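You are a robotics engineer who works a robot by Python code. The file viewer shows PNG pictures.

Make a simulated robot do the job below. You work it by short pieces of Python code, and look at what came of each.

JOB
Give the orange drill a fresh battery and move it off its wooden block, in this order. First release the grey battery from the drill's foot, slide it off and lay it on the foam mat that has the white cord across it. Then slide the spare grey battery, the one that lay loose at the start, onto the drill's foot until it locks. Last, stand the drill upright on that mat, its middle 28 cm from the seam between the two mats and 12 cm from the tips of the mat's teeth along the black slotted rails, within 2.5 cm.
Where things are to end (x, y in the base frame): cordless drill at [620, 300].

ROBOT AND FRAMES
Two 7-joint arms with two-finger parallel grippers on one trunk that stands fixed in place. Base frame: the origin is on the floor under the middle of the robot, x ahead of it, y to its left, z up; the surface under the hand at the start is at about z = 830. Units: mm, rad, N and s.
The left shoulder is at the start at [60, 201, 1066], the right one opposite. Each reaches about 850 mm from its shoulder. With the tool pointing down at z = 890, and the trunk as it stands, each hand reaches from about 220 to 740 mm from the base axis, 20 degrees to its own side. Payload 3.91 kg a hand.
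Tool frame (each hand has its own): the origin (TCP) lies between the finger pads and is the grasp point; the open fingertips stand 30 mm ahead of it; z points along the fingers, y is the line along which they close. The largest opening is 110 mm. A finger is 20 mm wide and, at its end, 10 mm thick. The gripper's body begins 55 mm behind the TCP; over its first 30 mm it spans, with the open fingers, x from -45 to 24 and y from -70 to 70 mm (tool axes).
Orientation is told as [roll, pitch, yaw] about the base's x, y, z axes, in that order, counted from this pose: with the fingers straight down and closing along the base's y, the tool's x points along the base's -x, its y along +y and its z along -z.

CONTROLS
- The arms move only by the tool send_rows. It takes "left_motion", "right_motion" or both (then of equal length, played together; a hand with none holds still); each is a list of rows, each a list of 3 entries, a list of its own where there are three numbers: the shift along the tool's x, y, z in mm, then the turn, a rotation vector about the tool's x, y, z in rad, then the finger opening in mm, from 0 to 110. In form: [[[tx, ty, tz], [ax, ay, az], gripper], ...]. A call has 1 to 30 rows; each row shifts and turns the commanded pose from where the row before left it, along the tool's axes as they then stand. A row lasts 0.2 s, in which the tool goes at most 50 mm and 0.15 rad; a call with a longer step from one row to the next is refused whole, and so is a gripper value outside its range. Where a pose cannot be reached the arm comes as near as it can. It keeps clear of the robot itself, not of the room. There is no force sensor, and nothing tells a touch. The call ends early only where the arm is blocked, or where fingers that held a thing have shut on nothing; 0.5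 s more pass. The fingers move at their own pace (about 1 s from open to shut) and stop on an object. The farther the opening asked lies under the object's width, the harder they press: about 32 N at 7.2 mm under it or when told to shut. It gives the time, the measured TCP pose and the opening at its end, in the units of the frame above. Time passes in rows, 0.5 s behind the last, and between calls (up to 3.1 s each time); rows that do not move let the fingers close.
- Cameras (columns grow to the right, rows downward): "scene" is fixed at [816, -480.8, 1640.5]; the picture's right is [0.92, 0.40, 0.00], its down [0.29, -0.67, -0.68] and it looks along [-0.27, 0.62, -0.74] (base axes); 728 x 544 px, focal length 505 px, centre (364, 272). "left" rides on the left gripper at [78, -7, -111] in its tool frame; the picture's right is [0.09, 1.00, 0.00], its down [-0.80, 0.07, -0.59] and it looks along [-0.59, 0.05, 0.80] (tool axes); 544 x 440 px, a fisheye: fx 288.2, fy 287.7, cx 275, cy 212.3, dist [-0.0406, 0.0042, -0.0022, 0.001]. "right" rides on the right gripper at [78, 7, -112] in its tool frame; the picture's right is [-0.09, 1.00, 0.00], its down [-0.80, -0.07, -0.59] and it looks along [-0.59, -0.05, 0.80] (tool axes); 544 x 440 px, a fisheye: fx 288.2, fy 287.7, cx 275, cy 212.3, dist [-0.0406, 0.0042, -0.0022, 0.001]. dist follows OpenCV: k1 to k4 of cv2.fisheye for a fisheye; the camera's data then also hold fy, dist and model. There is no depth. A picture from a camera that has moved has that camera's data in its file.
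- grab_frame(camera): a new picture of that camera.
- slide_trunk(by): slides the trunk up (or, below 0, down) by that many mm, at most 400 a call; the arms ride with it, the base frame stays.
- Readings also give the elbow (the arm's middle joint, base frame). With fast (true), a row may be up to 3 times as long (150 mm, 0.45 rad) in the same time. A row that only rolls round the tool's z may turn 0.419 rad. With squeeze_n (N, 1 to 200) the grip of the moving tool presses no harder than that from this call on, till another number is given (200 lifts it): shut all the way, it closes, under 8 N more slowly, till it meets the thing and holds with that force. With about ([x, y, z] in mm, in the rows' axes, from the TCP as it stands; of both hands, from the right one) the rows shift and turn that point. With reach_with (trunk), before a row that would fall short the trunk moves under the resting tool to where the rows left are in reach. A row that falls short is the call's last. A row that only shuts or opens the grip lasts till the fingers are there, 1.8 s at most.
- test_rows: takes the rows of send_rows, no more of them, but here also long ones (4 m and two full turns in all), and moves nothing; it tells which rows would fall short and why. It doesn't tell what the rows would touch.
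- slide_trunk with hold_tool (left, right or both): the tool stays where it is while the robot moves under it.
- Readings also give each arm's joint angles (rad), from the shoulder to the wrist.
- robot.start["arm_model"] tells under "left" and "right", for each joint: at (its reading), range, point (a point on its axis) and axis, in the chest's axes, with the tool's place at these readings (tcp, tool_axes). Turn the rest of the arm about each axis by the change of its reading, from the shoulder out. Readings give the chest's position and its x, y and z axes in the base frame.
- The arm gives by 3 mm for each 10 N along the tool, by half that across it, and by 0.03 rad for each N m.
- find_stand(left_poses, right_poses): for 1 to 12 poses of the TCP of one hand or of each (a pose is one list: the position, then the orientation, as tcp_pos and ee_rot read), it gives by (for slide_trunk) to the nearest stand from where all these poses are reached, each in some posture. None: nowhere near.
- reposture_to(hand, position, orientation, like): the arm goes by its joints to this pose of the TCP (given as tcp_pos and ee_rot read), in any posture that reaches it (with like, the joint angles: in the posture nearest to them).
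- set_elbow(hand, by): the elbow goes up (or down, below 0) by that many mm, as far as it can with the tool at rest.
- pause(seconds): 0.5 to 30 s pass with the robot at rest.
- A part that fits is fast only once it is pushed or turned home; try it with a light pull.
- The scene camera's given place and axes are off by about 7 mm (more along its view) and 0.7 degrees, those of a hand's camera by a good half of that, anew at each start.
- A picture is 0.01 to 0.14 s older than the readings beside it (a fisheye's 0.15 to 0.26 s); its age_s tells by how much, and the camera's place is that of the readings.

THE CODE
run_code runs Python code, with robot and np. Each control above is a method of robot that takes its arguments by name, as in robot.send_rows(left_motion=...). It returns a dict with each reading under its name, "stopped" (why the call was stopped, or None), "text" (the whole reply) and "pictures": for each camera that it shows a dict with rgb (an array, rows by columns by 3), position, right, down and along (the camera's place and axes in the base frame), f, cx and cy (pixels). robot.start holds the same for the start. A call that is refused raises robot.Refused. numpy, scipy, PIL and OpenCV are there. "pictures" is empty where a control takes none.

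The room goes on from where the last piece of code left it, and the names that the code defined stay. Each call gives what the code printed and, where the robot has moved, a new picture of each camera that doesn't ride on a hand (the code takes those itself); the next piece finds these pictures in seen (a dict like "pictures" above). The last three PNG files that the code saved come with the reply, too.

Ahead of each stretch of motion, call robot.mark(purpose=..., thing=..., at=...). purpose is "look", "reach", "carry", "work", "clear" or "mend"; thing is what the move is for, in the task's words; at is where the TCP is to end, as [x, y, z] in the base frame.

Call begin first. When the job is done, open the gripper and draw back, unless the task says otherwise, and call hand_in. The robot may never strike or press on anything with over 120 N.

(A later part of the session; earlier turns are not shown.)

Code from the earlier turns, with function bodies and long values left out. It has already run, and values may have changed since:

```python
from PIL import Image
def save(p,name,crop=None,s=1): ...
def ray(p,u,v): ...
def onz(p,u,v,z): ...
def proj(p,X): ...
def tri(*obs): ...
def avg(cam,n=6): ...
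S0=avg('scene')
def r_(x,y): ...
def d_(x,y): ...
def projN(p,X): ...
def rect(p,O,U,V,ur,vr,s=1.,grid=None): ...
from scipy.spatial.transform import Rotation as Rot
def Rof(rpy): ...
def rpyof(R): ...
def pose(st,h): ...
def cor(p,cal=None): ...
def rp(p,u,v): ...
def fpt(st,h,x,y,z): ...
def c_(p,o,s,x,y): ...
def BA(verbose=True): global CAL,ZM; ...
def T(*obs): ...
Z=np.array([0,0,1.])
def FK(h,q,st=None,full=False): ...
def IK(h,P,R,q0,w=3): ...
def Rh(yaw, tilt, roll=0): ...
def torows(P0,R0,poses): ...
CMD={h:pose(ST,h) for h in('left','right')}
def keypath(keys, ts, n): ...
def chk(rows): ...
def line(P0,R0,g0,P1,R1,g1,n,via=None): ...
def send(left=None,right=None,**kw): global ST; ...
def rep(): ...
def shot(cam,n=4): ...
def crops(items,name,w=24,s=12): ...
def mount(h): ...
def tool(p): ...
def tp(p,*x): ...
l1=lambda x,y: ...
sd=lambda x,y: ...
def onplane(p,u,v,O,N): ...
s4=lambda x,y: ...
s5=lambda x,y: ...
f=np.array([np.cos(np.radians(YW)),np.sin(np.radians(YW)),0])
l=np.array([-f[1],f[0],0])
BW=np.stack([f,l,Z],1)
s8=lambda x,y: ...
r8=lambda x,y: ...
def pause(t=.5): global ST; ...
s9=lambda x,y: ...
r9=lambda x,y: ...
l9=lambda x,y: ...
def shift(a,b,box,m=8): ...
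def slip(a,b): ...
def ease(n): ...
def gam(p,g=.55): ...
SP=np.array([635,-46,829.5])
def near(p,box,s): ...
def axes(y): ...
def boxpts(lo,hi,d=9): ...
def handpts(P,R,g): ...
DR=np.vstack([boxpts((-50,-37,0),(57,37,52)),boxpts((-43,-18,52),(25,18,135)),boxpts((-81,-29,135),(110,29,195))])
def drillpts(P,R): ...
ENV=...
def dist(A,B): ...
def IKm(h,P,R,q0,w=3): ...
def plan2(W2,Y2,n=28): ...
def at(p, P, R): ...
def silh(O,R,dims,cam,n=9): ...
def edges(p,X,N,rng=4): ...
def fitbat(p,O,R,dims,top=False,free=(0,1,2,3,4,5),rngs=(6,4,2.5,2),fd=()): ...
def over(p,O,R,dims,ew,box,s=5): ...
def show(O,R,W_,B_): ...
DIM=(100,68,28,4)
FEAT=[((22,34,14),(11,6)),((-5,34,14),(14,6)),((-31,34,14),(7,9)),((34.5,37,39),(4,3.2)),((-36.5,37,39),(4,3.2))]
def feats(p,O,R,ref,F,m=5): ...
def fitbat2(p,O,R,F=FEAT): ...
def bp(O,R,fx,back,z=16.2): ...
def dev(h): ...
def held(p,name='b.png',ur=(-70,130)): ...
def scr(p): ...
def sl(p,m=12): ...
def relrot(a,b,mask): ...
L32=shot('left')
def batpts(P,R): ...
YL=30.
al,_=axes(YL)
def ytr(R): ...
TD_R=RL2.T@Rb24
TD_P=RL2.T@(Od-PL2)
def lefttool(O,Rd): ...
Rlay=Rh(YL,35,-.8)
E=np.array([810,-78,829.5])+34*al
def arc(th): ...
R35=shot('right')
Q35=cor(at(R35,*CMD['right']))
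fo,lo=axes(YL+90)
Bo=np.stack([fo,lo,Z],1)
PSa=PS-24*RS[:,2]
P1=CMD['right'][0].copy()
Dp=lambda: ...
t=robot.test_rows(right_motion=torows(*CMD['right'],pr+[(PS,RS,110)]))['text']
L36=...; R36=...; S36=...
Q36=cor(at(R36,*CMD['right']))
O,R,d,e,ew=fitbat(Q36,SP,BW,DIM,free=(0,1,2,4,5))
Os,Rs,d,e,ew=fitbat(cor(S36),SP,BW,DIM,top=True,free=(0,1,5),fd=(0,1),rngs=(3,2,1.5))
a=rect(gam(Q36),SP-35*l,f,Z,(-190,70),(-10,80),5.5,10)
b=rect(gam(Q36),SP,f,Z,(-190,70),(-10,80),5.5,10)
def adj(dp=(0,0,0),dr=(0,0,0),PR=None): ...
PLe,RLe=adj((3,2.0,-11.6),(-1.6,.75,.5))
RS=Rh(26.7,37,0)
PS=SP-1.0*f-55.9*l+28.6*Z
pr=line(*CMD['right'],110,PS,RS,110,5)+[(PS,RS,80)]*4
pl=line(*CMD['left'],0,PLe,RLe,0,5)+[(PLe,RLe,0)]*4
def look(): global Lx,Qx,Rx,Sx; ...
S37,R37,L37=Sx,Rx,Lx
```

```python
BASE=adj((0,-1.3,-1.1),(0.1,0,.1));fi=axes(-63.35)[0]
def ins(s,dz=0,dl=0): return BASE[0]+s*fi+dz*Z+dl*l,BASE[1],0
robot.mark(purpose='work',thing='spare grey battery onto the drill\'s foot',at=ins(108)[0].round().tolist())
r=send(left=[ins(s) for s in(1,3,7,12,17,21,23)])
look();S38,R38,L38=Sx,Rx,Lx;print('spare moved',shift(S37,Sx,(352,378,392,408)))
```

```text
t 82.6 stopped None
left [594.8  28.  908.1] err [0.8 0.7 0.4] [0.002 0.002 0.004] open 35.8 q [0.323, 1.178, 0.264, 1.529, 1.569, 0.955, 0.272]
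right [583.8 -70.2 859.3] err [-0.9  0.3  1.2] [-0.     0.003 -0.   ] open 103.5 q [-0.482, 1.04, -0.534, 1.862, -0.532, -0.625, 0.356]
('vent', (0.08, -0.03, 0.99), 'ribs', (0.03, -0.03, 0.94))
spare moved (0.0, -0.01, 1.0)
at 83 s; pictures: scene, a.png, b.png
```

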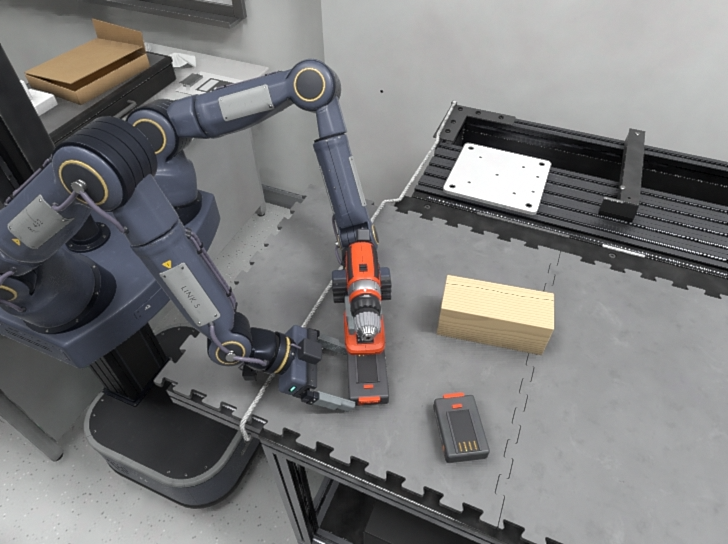

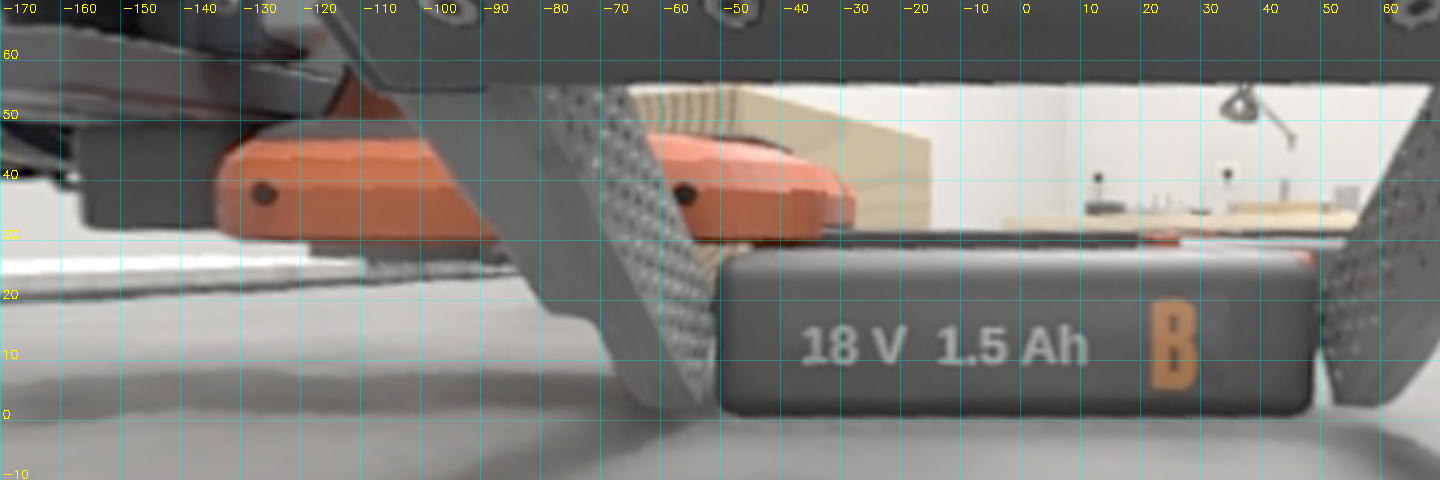

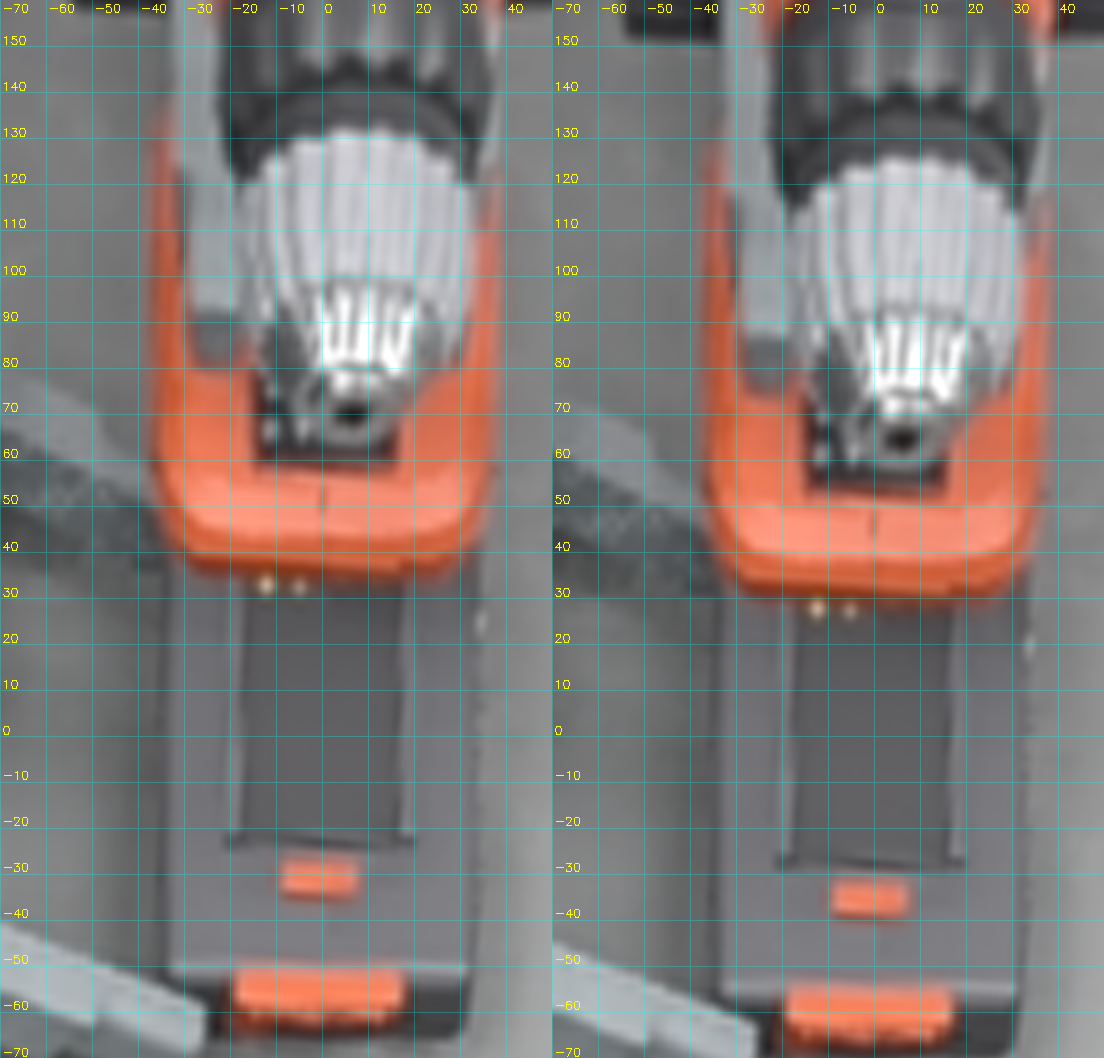

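```python
r=send(left=[ins(23+70*t,-.3*t) for t in ease(9)])
look();S39,R39,L39=Sx,Rx,Lx
```

```text
t 84.9 stopped None
left [627.  -35.2 906.9] err [ 1.6  0.  -0.5] [ 0.004 -0.001  0.005] open 35.8 q [0.206, 1.278, 0.309, 1.381, 1.621, 0.86, 0.298]
right [583.8 -70.3 859.3] err [-0.9  0.2  1.2] [-0.     0.003 -0.   ] open 103.5 q [-0.482, 1.04, -0.534, 1.862, -0.531, -0.625, 0.356]
('vent', (0.27, -0.08, 0.98), 'ribs', (0.07, -0.09, 0.9))
at 85 s; pictures: scene, a.png, b.png
```

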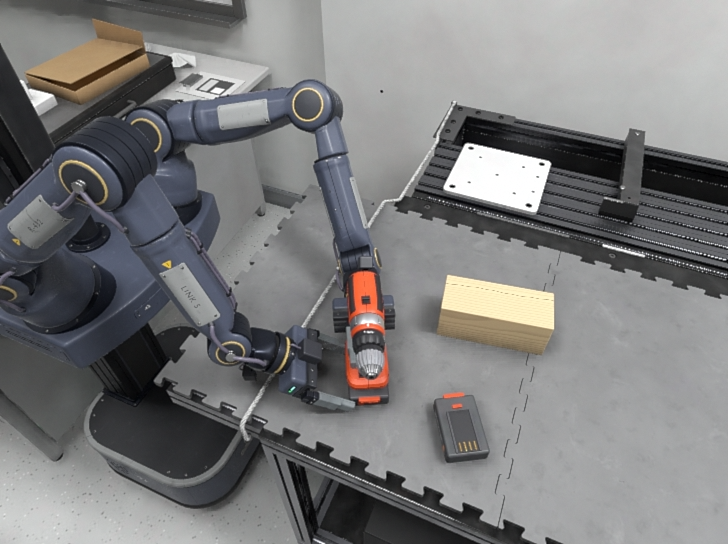

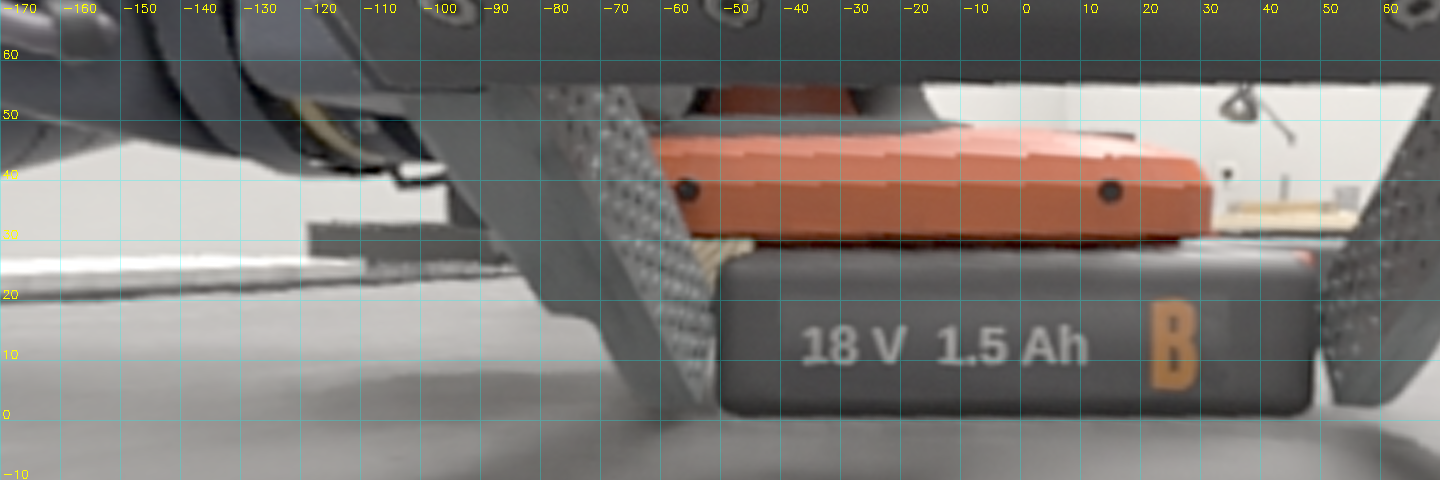

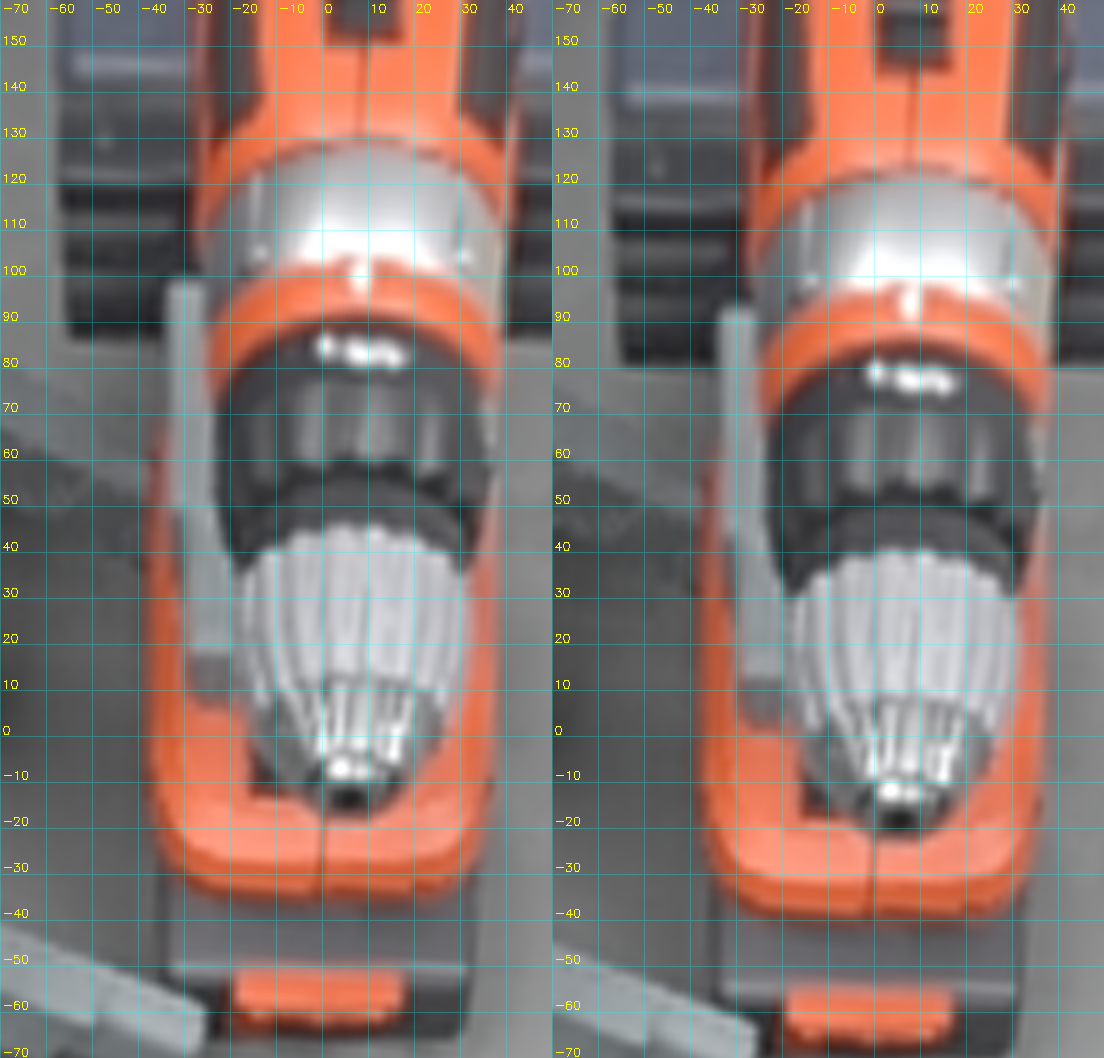

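```python
r=send(left=[ins(s,-1.5) for s in(95,99,103,107,110,112)])
look();S40,R40,L40=Sx,Rx,Lx
```

```text
t 86.3 stopped None
left [635.4 -51.9 908.1] err [1.5 0.3 1.9] [-0.     0.002  0.006] open 35.8 q [0.175, 1.309, 0.318, 1.328, 1.625, 0.841, 0.314]
right [583.9 -70.6 859.3] err [-0.8 -0.1  1.2] [-0.     0.003 -0.   ] open 103.5 q [-0.48, 1.04, -0.534, 1.861, -0.532, -0.623, 0.358]
('vent', (1.13, 0.84, 0.97), 'ribs', (-0.19, 0.08, 0.9))
at 86 s; pictures: scene, a.png, b.png
```

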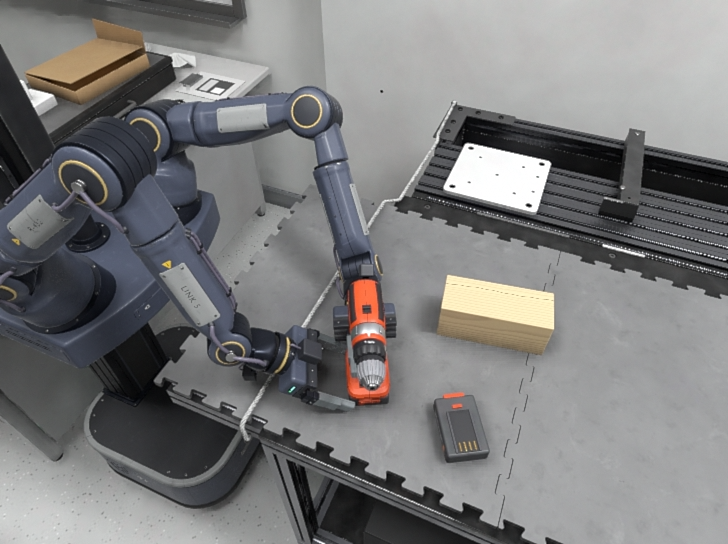

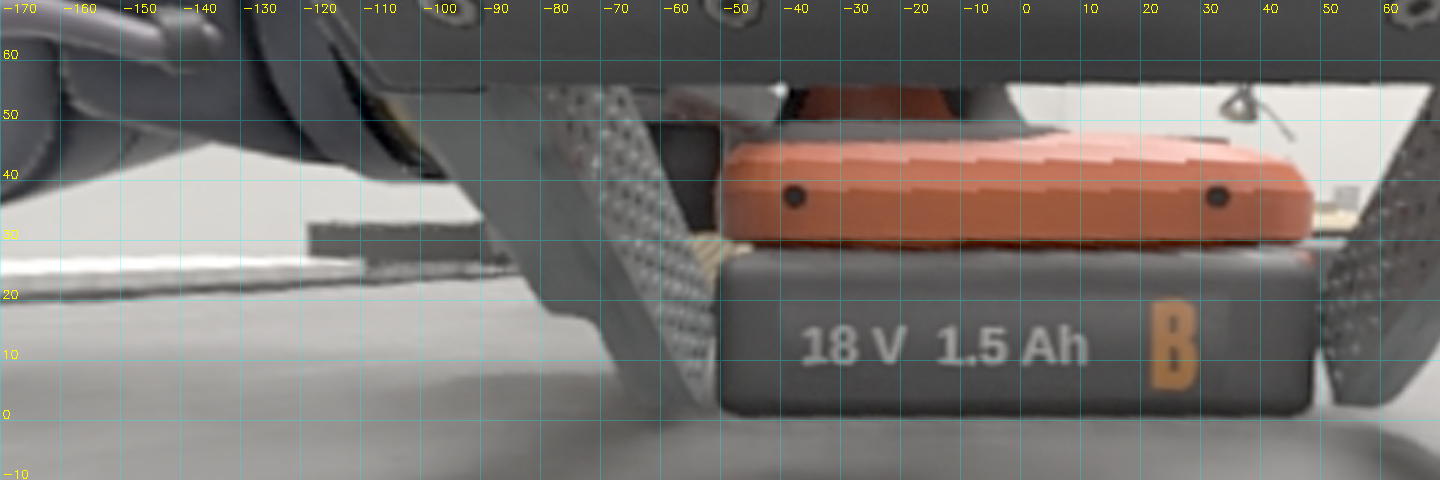

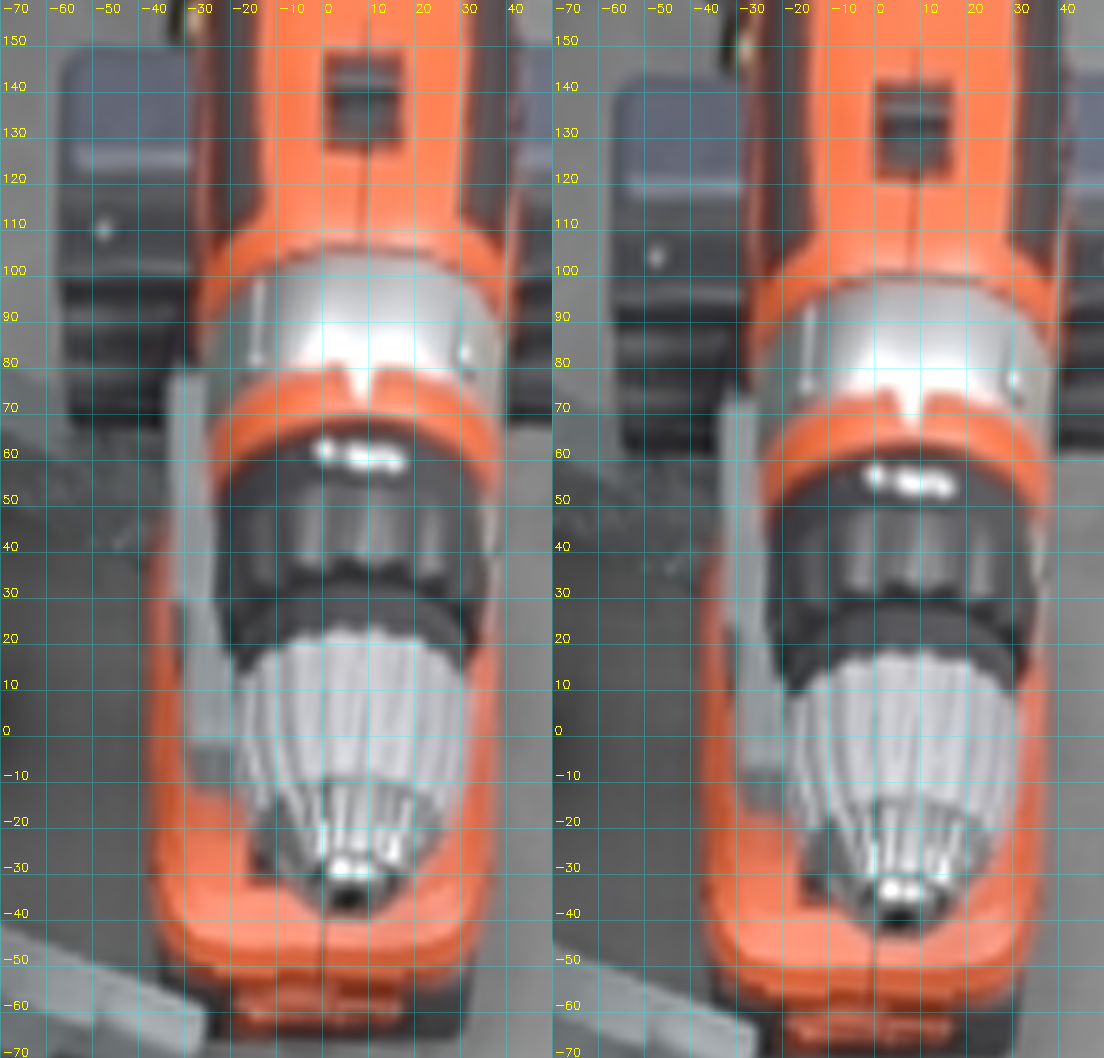

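```python
def scr2(p): return {'rgb':rect(cor(at(p,PS,RS)),SP-35*l,f,Z,(-70,70),(-10,70),6)}
A2=scr2(R40)
def sl2(p):
    Bq=scr2(p);return [np.round(np.array(shift(A2,Bq,b,40)[:2])/6,2) for b in((172,178,218,218),(595,178,640,218),(200,320,490,372))]
r=send(left=[ins(s,-1.5) for s in(115,118,121,122)])
look();S41,R41,L41=Sx,Rx,Lx;print(sl2(Rx))
```

```text
t 87.3 stopped None
left [638.5 -56.4 907.5] err [0.1 4.8 1.3] [ 0.004  0.005 -0.004] open 35.8 q [0.161, 1.316, 0.316, 1.307, 1.613, 0.836, 0.337]
right [586.5 -74.5 859.3] err [ 1.8 -4.   1.2] [ 0.003  0.004 -0.013] open 103.5 q [-0.475, 1.04, -0.536, 1.857, -0.529, -0.62, 0.363]
('vent', (-0.02, 2.06, 0.97), 'ribs', (0.28, 0.54, 0.76))
[array([ 0.69, -0.4 ]), array([ 0.73, -0.55]), array([ 0.02, -0.  ])]
at 87 s; pictures: scene, a.png, b.png
```

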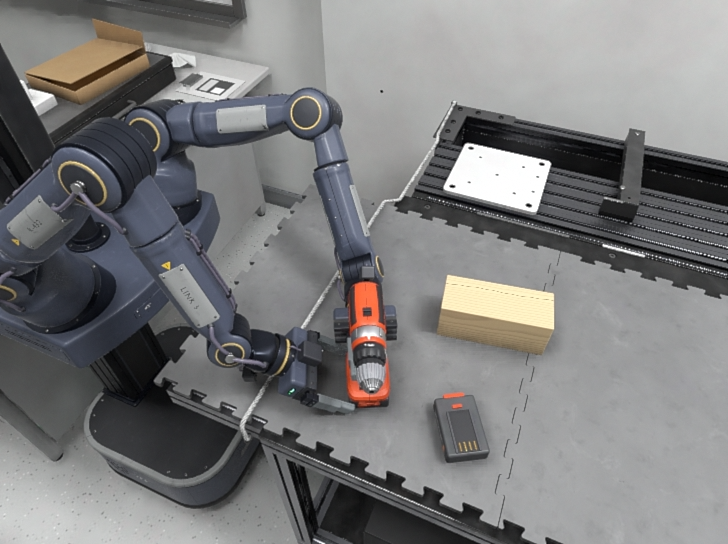

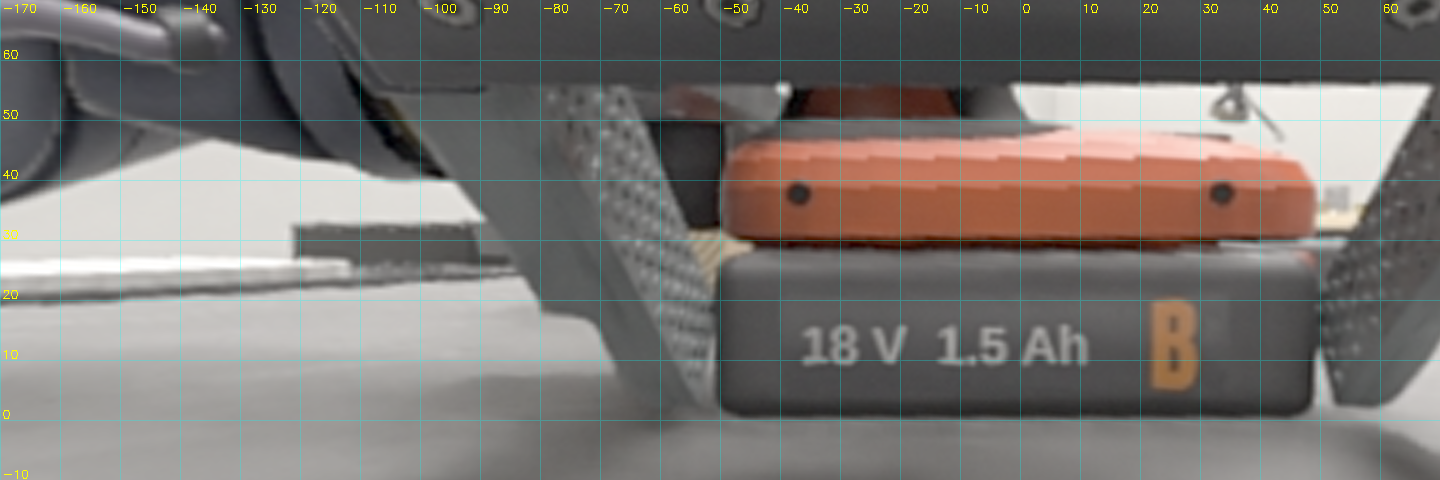

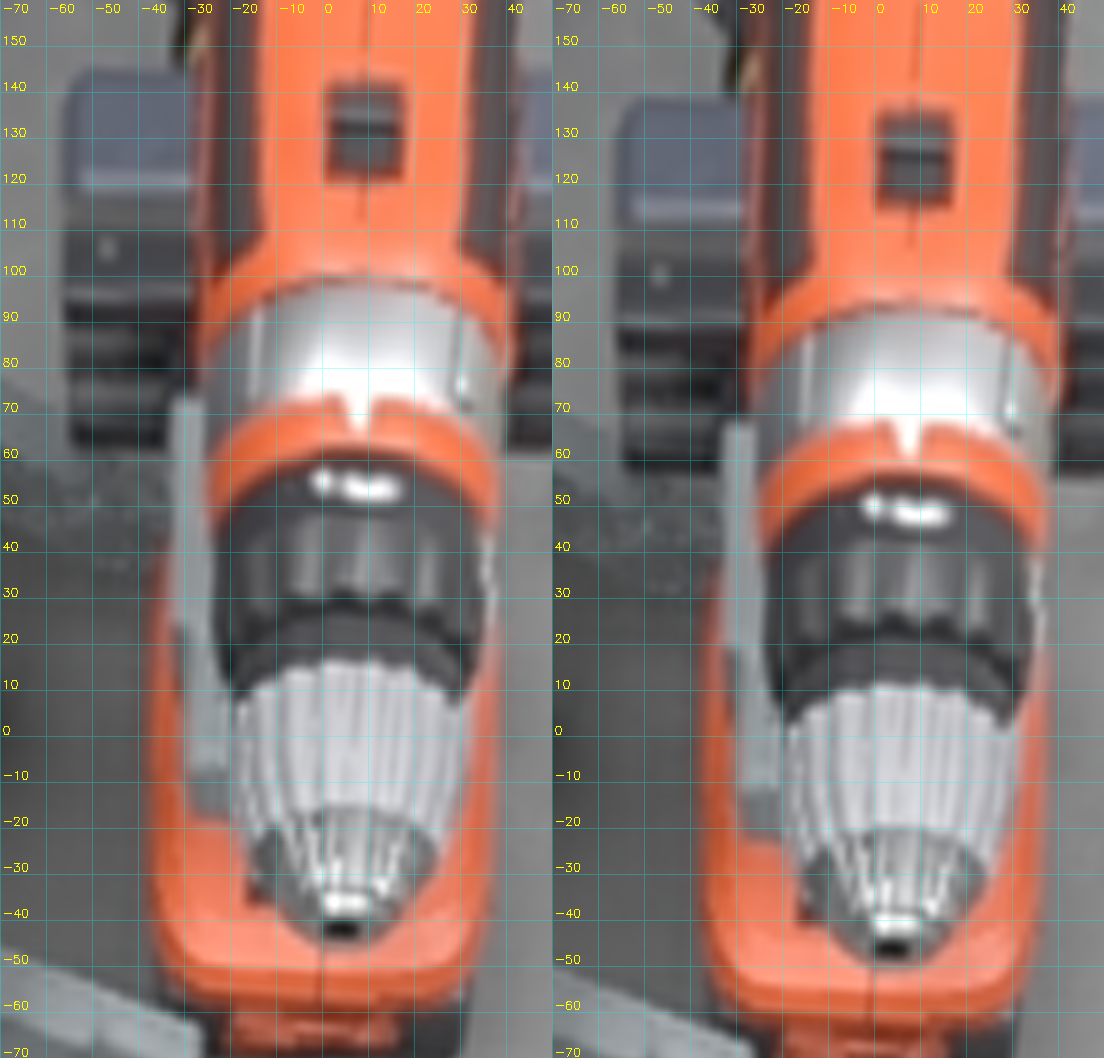

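```python
robot.mark(purpose='work',thing='light pull on the spare battery\'s lock',at=ins(104,-1.5)[0].round().tolist())
r=send(left=[ins(s,-1.5) for s in(119,114,109,105,104,104)])
look();S42,R42,L42=Sx,Rx,Lx;print(sl2(Rx))
```

```text
t 88.6 stopped None
left [632.9 -50.5 907.1] err [ 2.6 -5.4  0.9] [0.    0.002 0.012] open 35.6 q [0.185, 1.304, 0.326, 1.347, 1.639, 0.836, 0.291]
right [583.7 -68.9 859. ] err [-1.   1.6  0.9] [0.001 0.001 0.006] open 103.5 q [-0.485, 1.04, -0.534, 1.864, -0.532, -0.627, 0.354]
('vent', (0.23, 1.8, 0.96), 'ribs', (0.3, 0.63, 0.78))
[array([ 0.45, -0.44]), array([ 0.51, -0.54]), array([-0.01, -0.  ])]
at 89 s; pictures: scene, a.png, b.png
```

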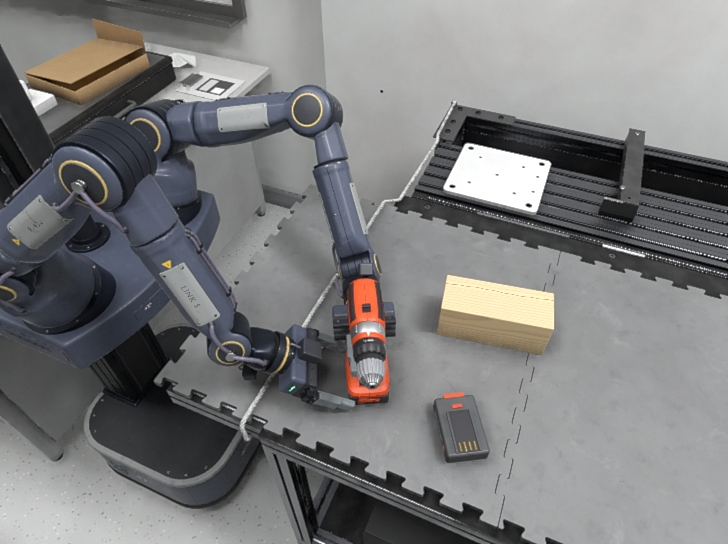

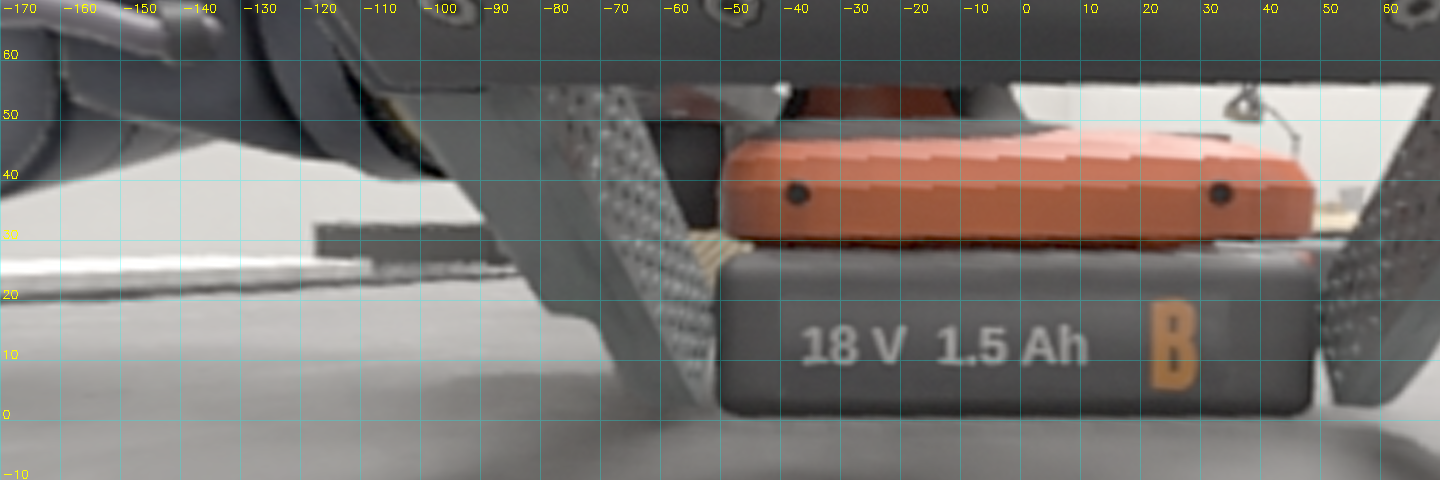

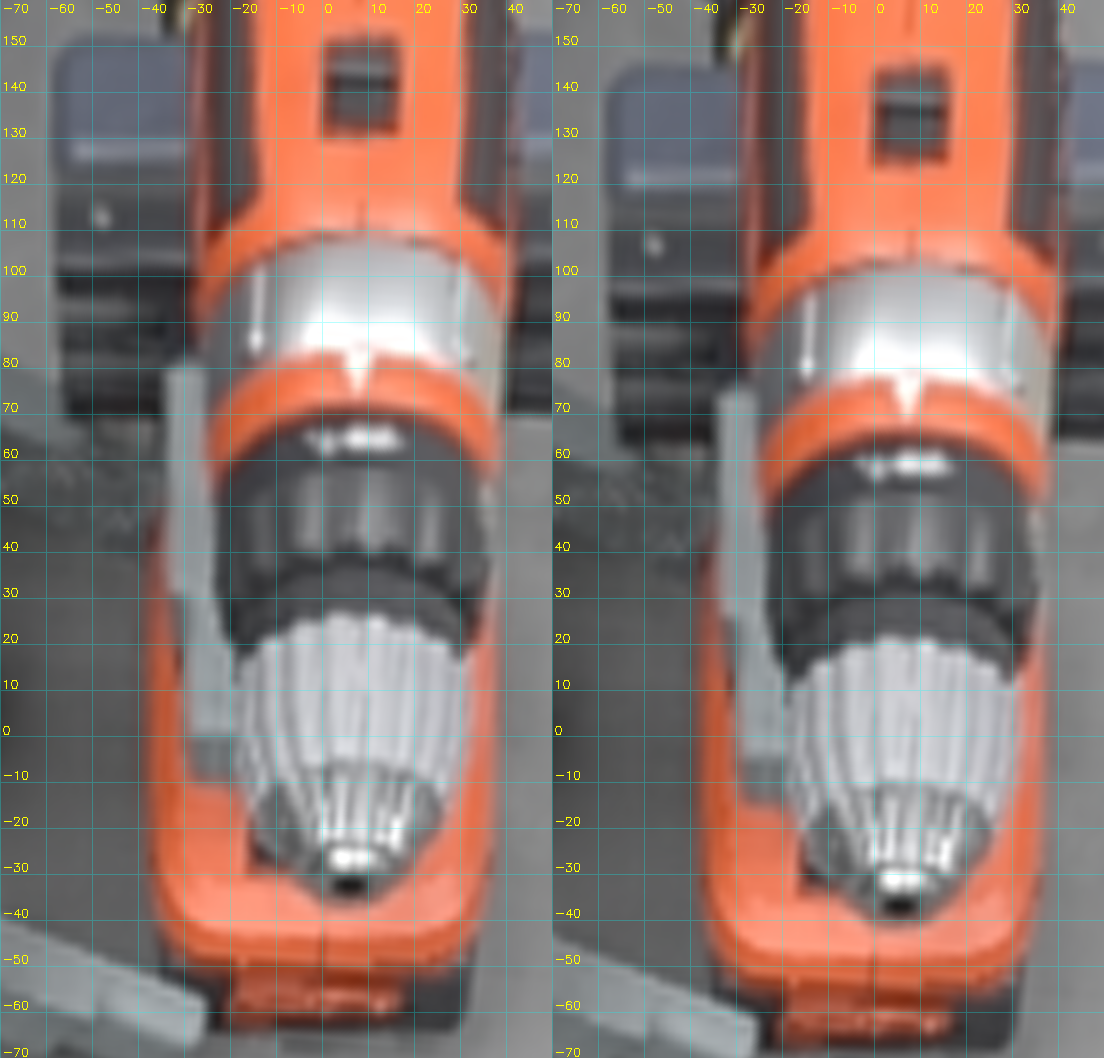

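```python
Pn,Rn,_=ins(112,-1.0)
Rturn=Rot.from_euler('z',28,degrees=True).as_matrix();RF=Rturn@Rn
ff=RF@TD_R[:,0];ff[2]=0
PF=np.array([620,301,0])-7*ff-RF@TD_P;PF[2]=905.8;PF[0]-=1;print(PF,ytr(RF),np.degrees(np.arctan2(ff[1],ff[0])))
rest=np.array([470,-165,965.])
pr=[(PS,RS,110)]*4+line(PS,RS,110,rest,RS,110,8,via=PS-70*RS[:,2])
plc=line(Pn,Rn,0,PF+7*Z,RF,0,20,via=[570,120,925])
ts=ease(20);plc=[(np.array([P[0],P[1],Pn[2]+26*min(1,(i+1)/3.)*(1-max(0,(t-.8)/.2))+ (PF[2]+7-Pn[2])*max(0,(t-.8)/.2)]),R,0) for i,((P,R,g),t) in enumerate(zip(plc,ts))]
pl=[ins(108,-1.3),(Pn,Rn,0)]+[(Pn,Rn,0)]*6+plc
pr=pr+pr[-1:]*(len(pl)-len(pr))
BLK=ENV[ENV[:,1]>60]
D_=lambda a:a[0]+a[1]@TD_P+DR@(a[1]@TD_R).T
print([(dist(D_(a),BLK),dist(D_(a),handpts(*b)),dist(handpts(a[0],a[1],36),handpts(*b)),round(a[0][2])) for a,b in zip(pl,pr)])
print(chk(torows(*CMD['left'],pl)),chk(torows(*CMD['right'],pr)))
ex=[(PF,RF,0),(PF-125*RF[:,2],RF,0)]
t=robot.test_rows(left_motion=torows(*CMD['left'],pl+ex),right_motion=torows(*CMD['right'],pr+pr[-1:]*2))['text'];print(t)
if t.startswith('every') and min(dist(D_(a),BLK) for a in pl)>25:
    robot.mark(purpose='clear',thing='spare grey battery',at=rest.tolist())
    r=send(left=pl[:7]+[(Pn,Rn,0)]*5,right=pr[:12])
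    if not r['stopped']:
        robot.mark(purpose='carry',thing='orange drill',at=PF.round().tolist())
        r=send(left=plc)
    S43=shot('scene');L43=shot('left');R43=shot('right');print(slip(L42,L43));save(gam(S43,.8),'s.png',(340,160,500,300),6)
```

```text
[616.736 298.764 905.8  ] (np.float64(-36.01094147063733), np.float64(0.03497903702012526), np.float64(-178.7613887018758)) -34.40918780691427
[(107, 1, 2, 906), (109, 3, 2, 907), (109, 3, 2, 907), (109, 3, 2, 907), (109, 5, 2, 907), (109, 10, 3, 907), (109, 29, 4, 907), (109, 54, 27, 907), (106, 83, 54, 915), (103, 110, 81, 924), (101, 132, 105, 933), (98, 148, 123, 933), (94, 153, 132, 933), (87, 160, 145, 933), (78, 169, 161, 933), (65, 181, 174, 933), (56, 195, 190, 933), (54, 212, 209, 933), (49, 232, 230, 933), (45, 253, 252, 933), (41, 274, 273, 933), (50, 295, 295, 933), (62, 316, 315, 930), (69, 334, 333, 925), (67, 351, 349, 921), (66, 364, 362, 917), (67, 375, 372, 915), (69, 381, 378, 913)]
(np.float64(25.019374903297837), np.float64(0.03477676540673413)) (np.float64(33.39254749320328), np.float64(0.0))
every row is in reach
t 91.5 stopped None
left [635.5 -52.1 907.4] err [1.6 0.1 0.7] [-0.001  0.004  0.002] open 35.6 q [0.176, 1.311, 0.321, 1.325, 1.62, 0.84, 0.319]
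right [ 470.8 -165.3  966.5] err [ 0.8 -0.3  1.5] [-0.001  0.003 -0.004] open 110.0 q [-0.469, 0.456, -0.663, 2.304, -0.869, -0.56, 0.337]
t 96.3 stopped None
left [616.7 297.6 913.2] err [-0.  -1.2  0.4] [0.    0.004 0.005] open 35.6 q [0.712, 0.997, 0.197, 1.532, 1.669, 1.056, 0.291]
right [ 470.2 -165.6  965.3] err [ 0.2 -0.6  0.3] [-0.001  0.003 -0.004] open 110.0 q [-0.471, 0.45, -0.661, 2.304, -0.871, -0.555, 0.34]
('vent', (-0.17, -1.94, 0.98), 'ribs', (0.65, -0.71, 0.66))
at 96 s; pictures: scene, s.png
```

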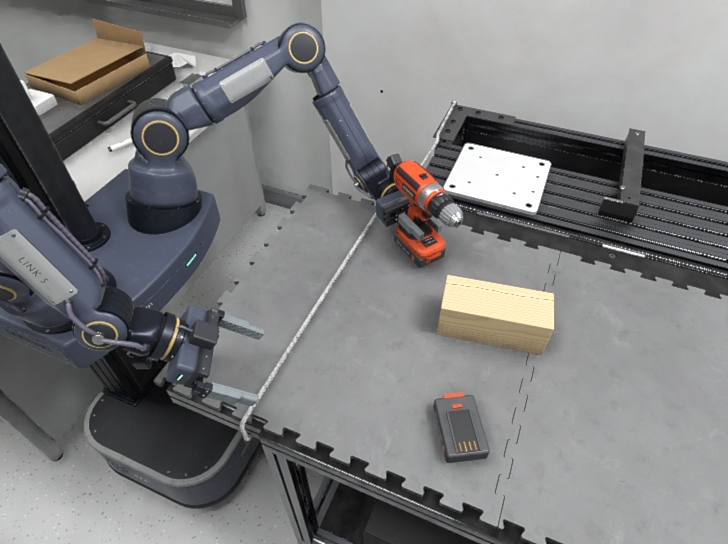

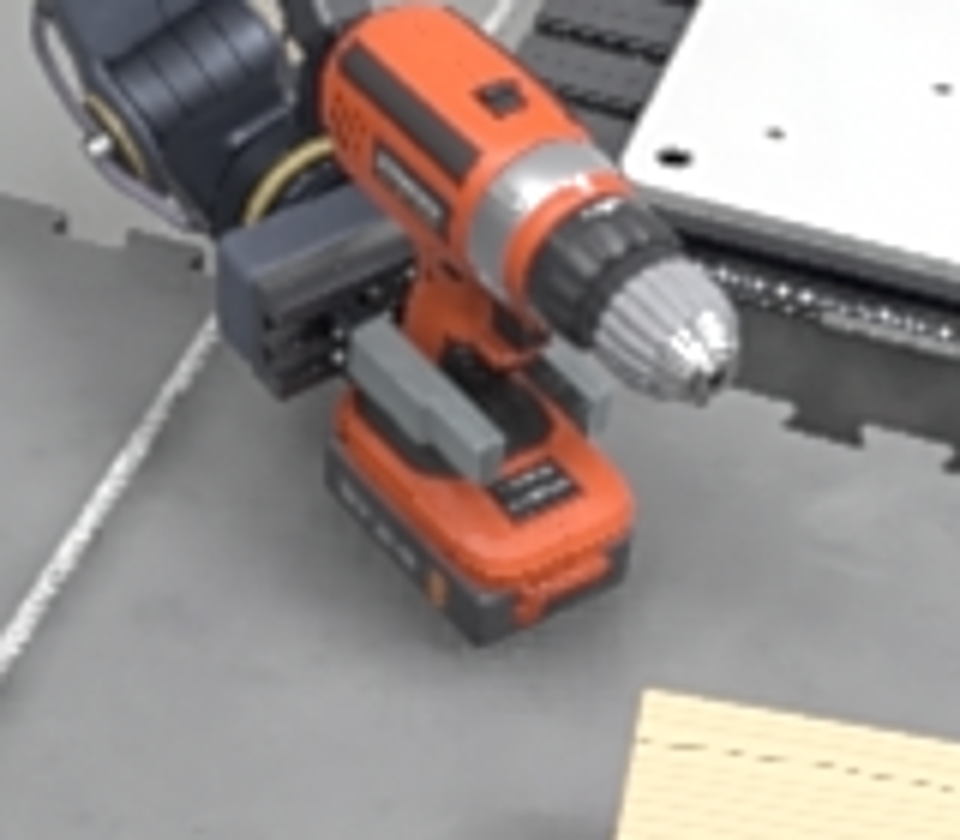

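```python
c=[onz(cor(S43),*c_(S43,(340,160),6,x,y)[1:],837) for x,y in((324,482),(478,648),(628,578))];print(c,(c[0]+c[2])/2)
Image.fromarray(rect(cor(S43),(0,0,830),(1,0,0),(0,1,0),(450,960),(-220,470),1.5,50)).save('a.png')
mid_=(c[0]+c[2])/2+7*ff;print('middle',mid_)
if np.linalg.norm(mid_[:2]-[620,301])<7:
    robot.mark(purpose='carry',thing='orange drill',at=PF.round().tolist())
    r=send(left=line(*CMD['left'],0,PF,RF,0,3))
    S44=shot('scene');L44=shot('left');print(slip(L43,L44),shift(S43,S44,(400,235,446,268)),shift(S43,S44,(376,195,400,226)))
```

```text
[array([553.208, 305.373, 837.   ]), array([634.81 , 246.664, 837.   ]), array([674.428, 301.452, 837.   ])] [613.818 303.413 837.   ]
middle [619.593 299.457 837.   ]
t 97.1 stopped None
left [616.7 297.4 908.1] err [-0.  -1.4  2.3] [0.002 0.001 0.005] open 35.6 q [0.714, 1.011, 0.197, 1.525, 1.669, 1.061, 0.284]
right [ 470.1 -165.5  965.4] err [ 0.1 -0.5  0.4] [-0.002  0.002 -0.006] open 110.0 q [-0.471, 0.45, -0.661, 2.304, -0.871, -0.555, 0.34]
('vent', (0.2, -0.09, 0.99), 'ribs', (0.07, -0.03, 0.94)) (-0.28, 1.82, 0.98) (-0.2, 1.95, 0.95)
at 97 s; pictures: scene, a.png
```

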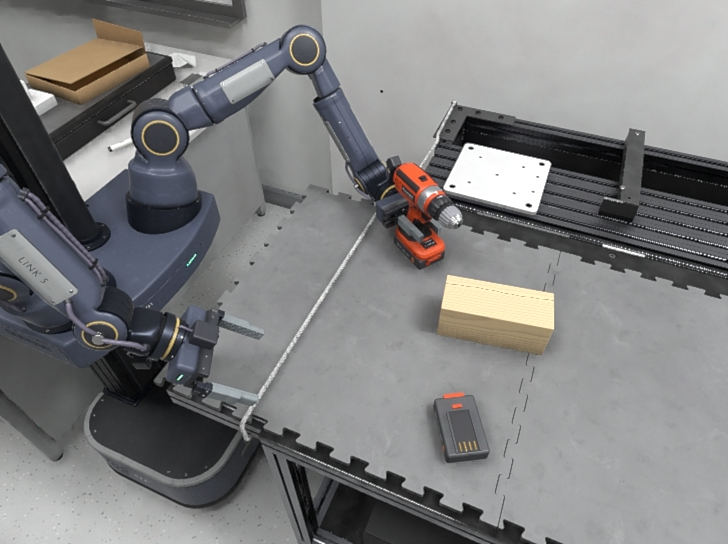

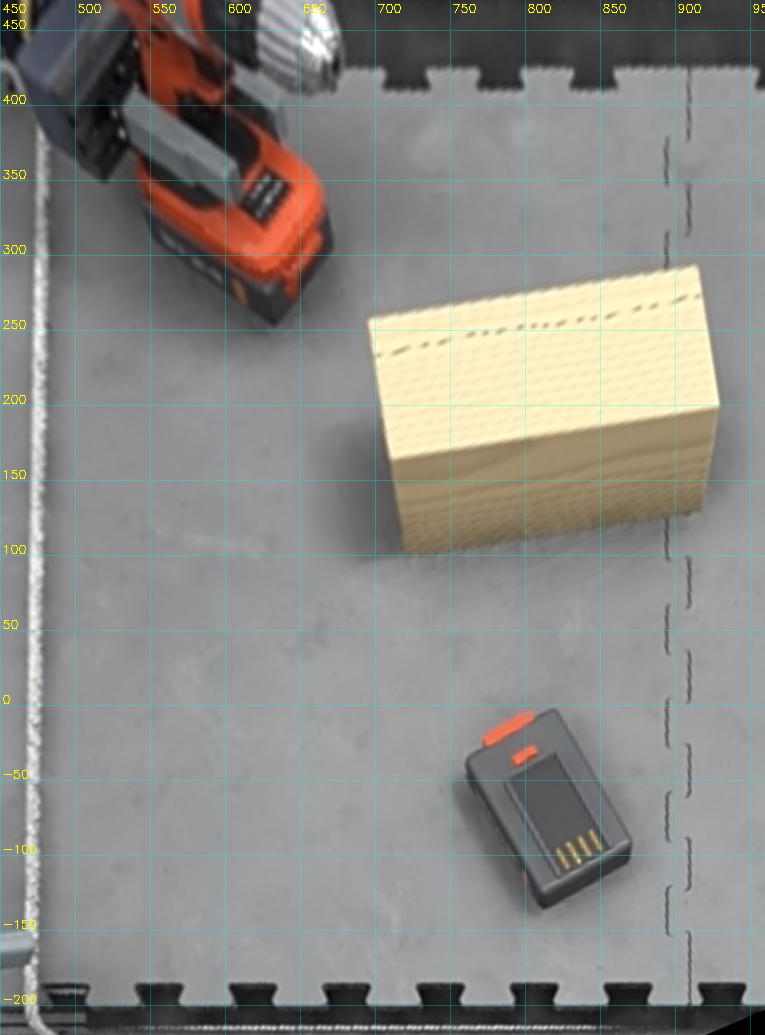

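```python
zb_=RF[:,2];end=PF-175*zb_+60*Z
robot.mark(purpose='clear',thing='orange drill',at=end.round().tolist())
ps=[(PF-.5*Z,RF,40),(PF-.5*Z,RF,70)]+line(PF,RF,70,end,RF,100,11,via=PF-135*zb_+2*Z)
t=robot.test_rows(left_motion=torows(*CMD['left'],ps))['text'];print(t)
if t.startswith('every'):
    r=send(left=ps+ps[-1:])
S45=shot('scene');L45=shot('left');R45=shot('right')
print('drill moved',shift(S44,S45,(418,246,446,268)),shift(S44,S45,(425,195,462,230)),'block',shift(S0,S45,(432,322,558,358)))
save(gam(S45,.8),'s.png',(340,140,500,290),6);save(L45,'l.png',None,2)
fe,le=axes(-35);O,R,d,e,ew=fitbat(cor(S45),np.array([614,303,830.]),np.stack([fe,le,Z],1),(102,69,28,4),free=(0,1,5),rngs=(3,2,1.5));print(O,np.degrees(np.arctan2(R[1,0],R[0,0])),'outline middle',O+14.5*R[:,0])
```

```text
every row is in reach
t 101.0 stopped None
left [474.1 398.9 967.1] err [-1.1 -2.8  1.2] [0.003 0.002 0.01 ] open 99.8 q [0.979, 0.696, 0.065, 1.766, 1.454, 1.349, 0.384]
right [ 470.  -165.6  965.3] err [ 0.  -0.6  0.3] [-0.001  0.003 -0.004] open 110.0 q [-0.469, 0.457, -0.661, 2.3, -0.869, -0.559, 0.34]
drill moved (0.14, 0.04, 0.99) (-0.16, -0.11, 0.93) block (-0.04, 0.06, 0.95)
[614.198 300.354 830.   ] -35.14428418046035 outline middle [626.054 292.007 830.   ]
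at 101 s; pictures: scene, s.png, l.png
```

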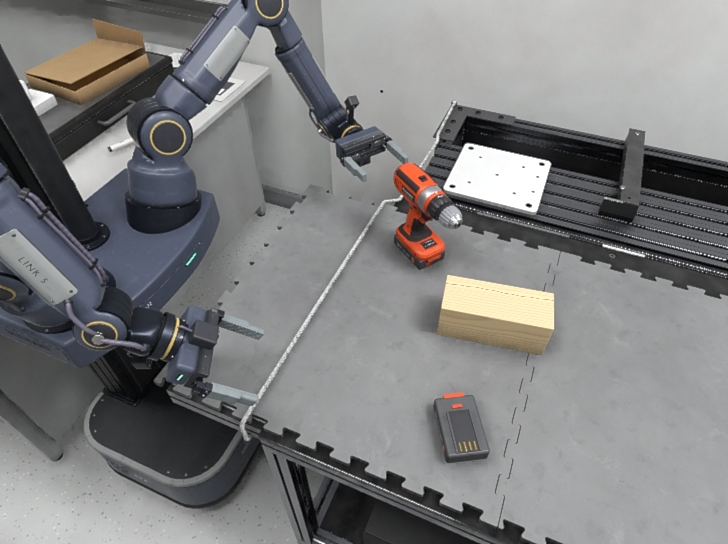

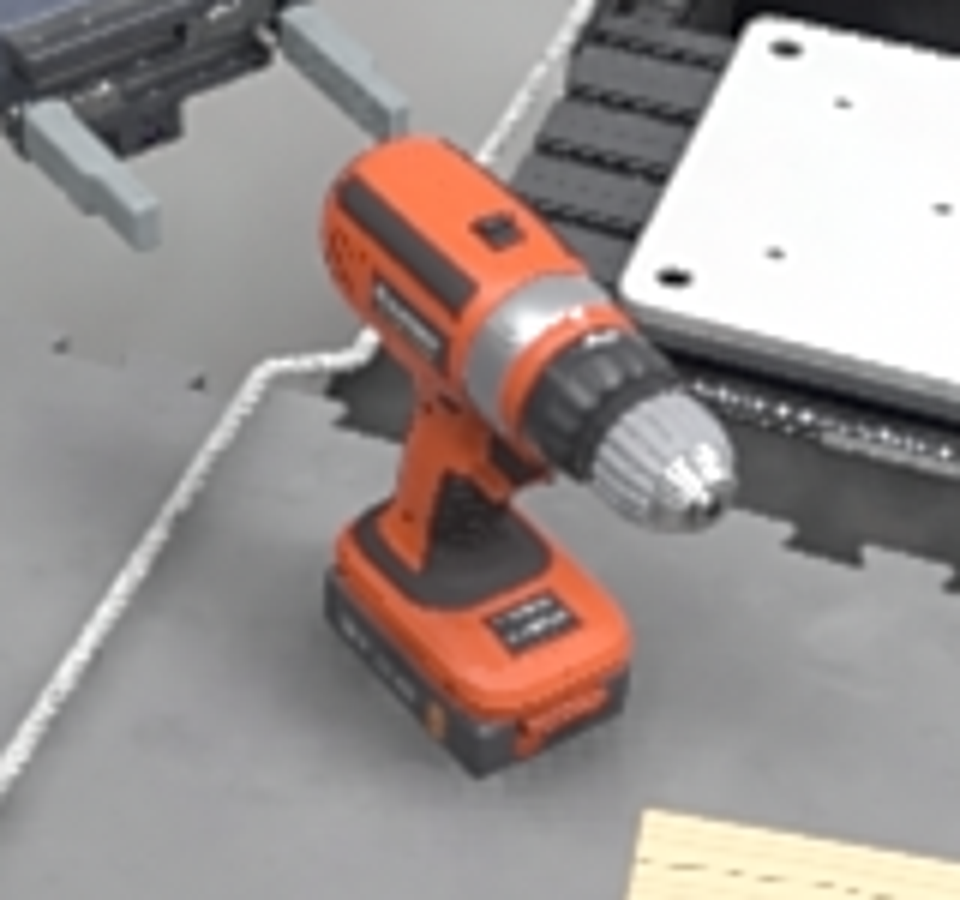

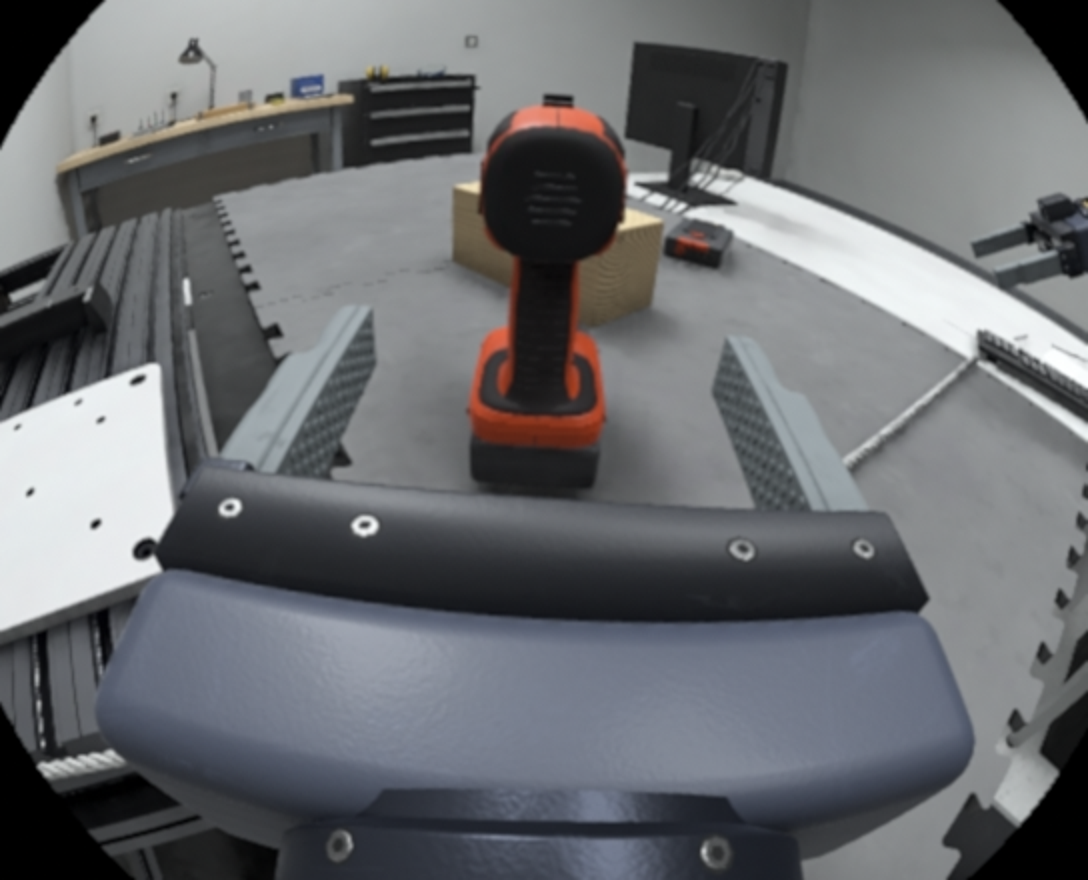

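Request:
hand_in()

```text
Handed in.
```

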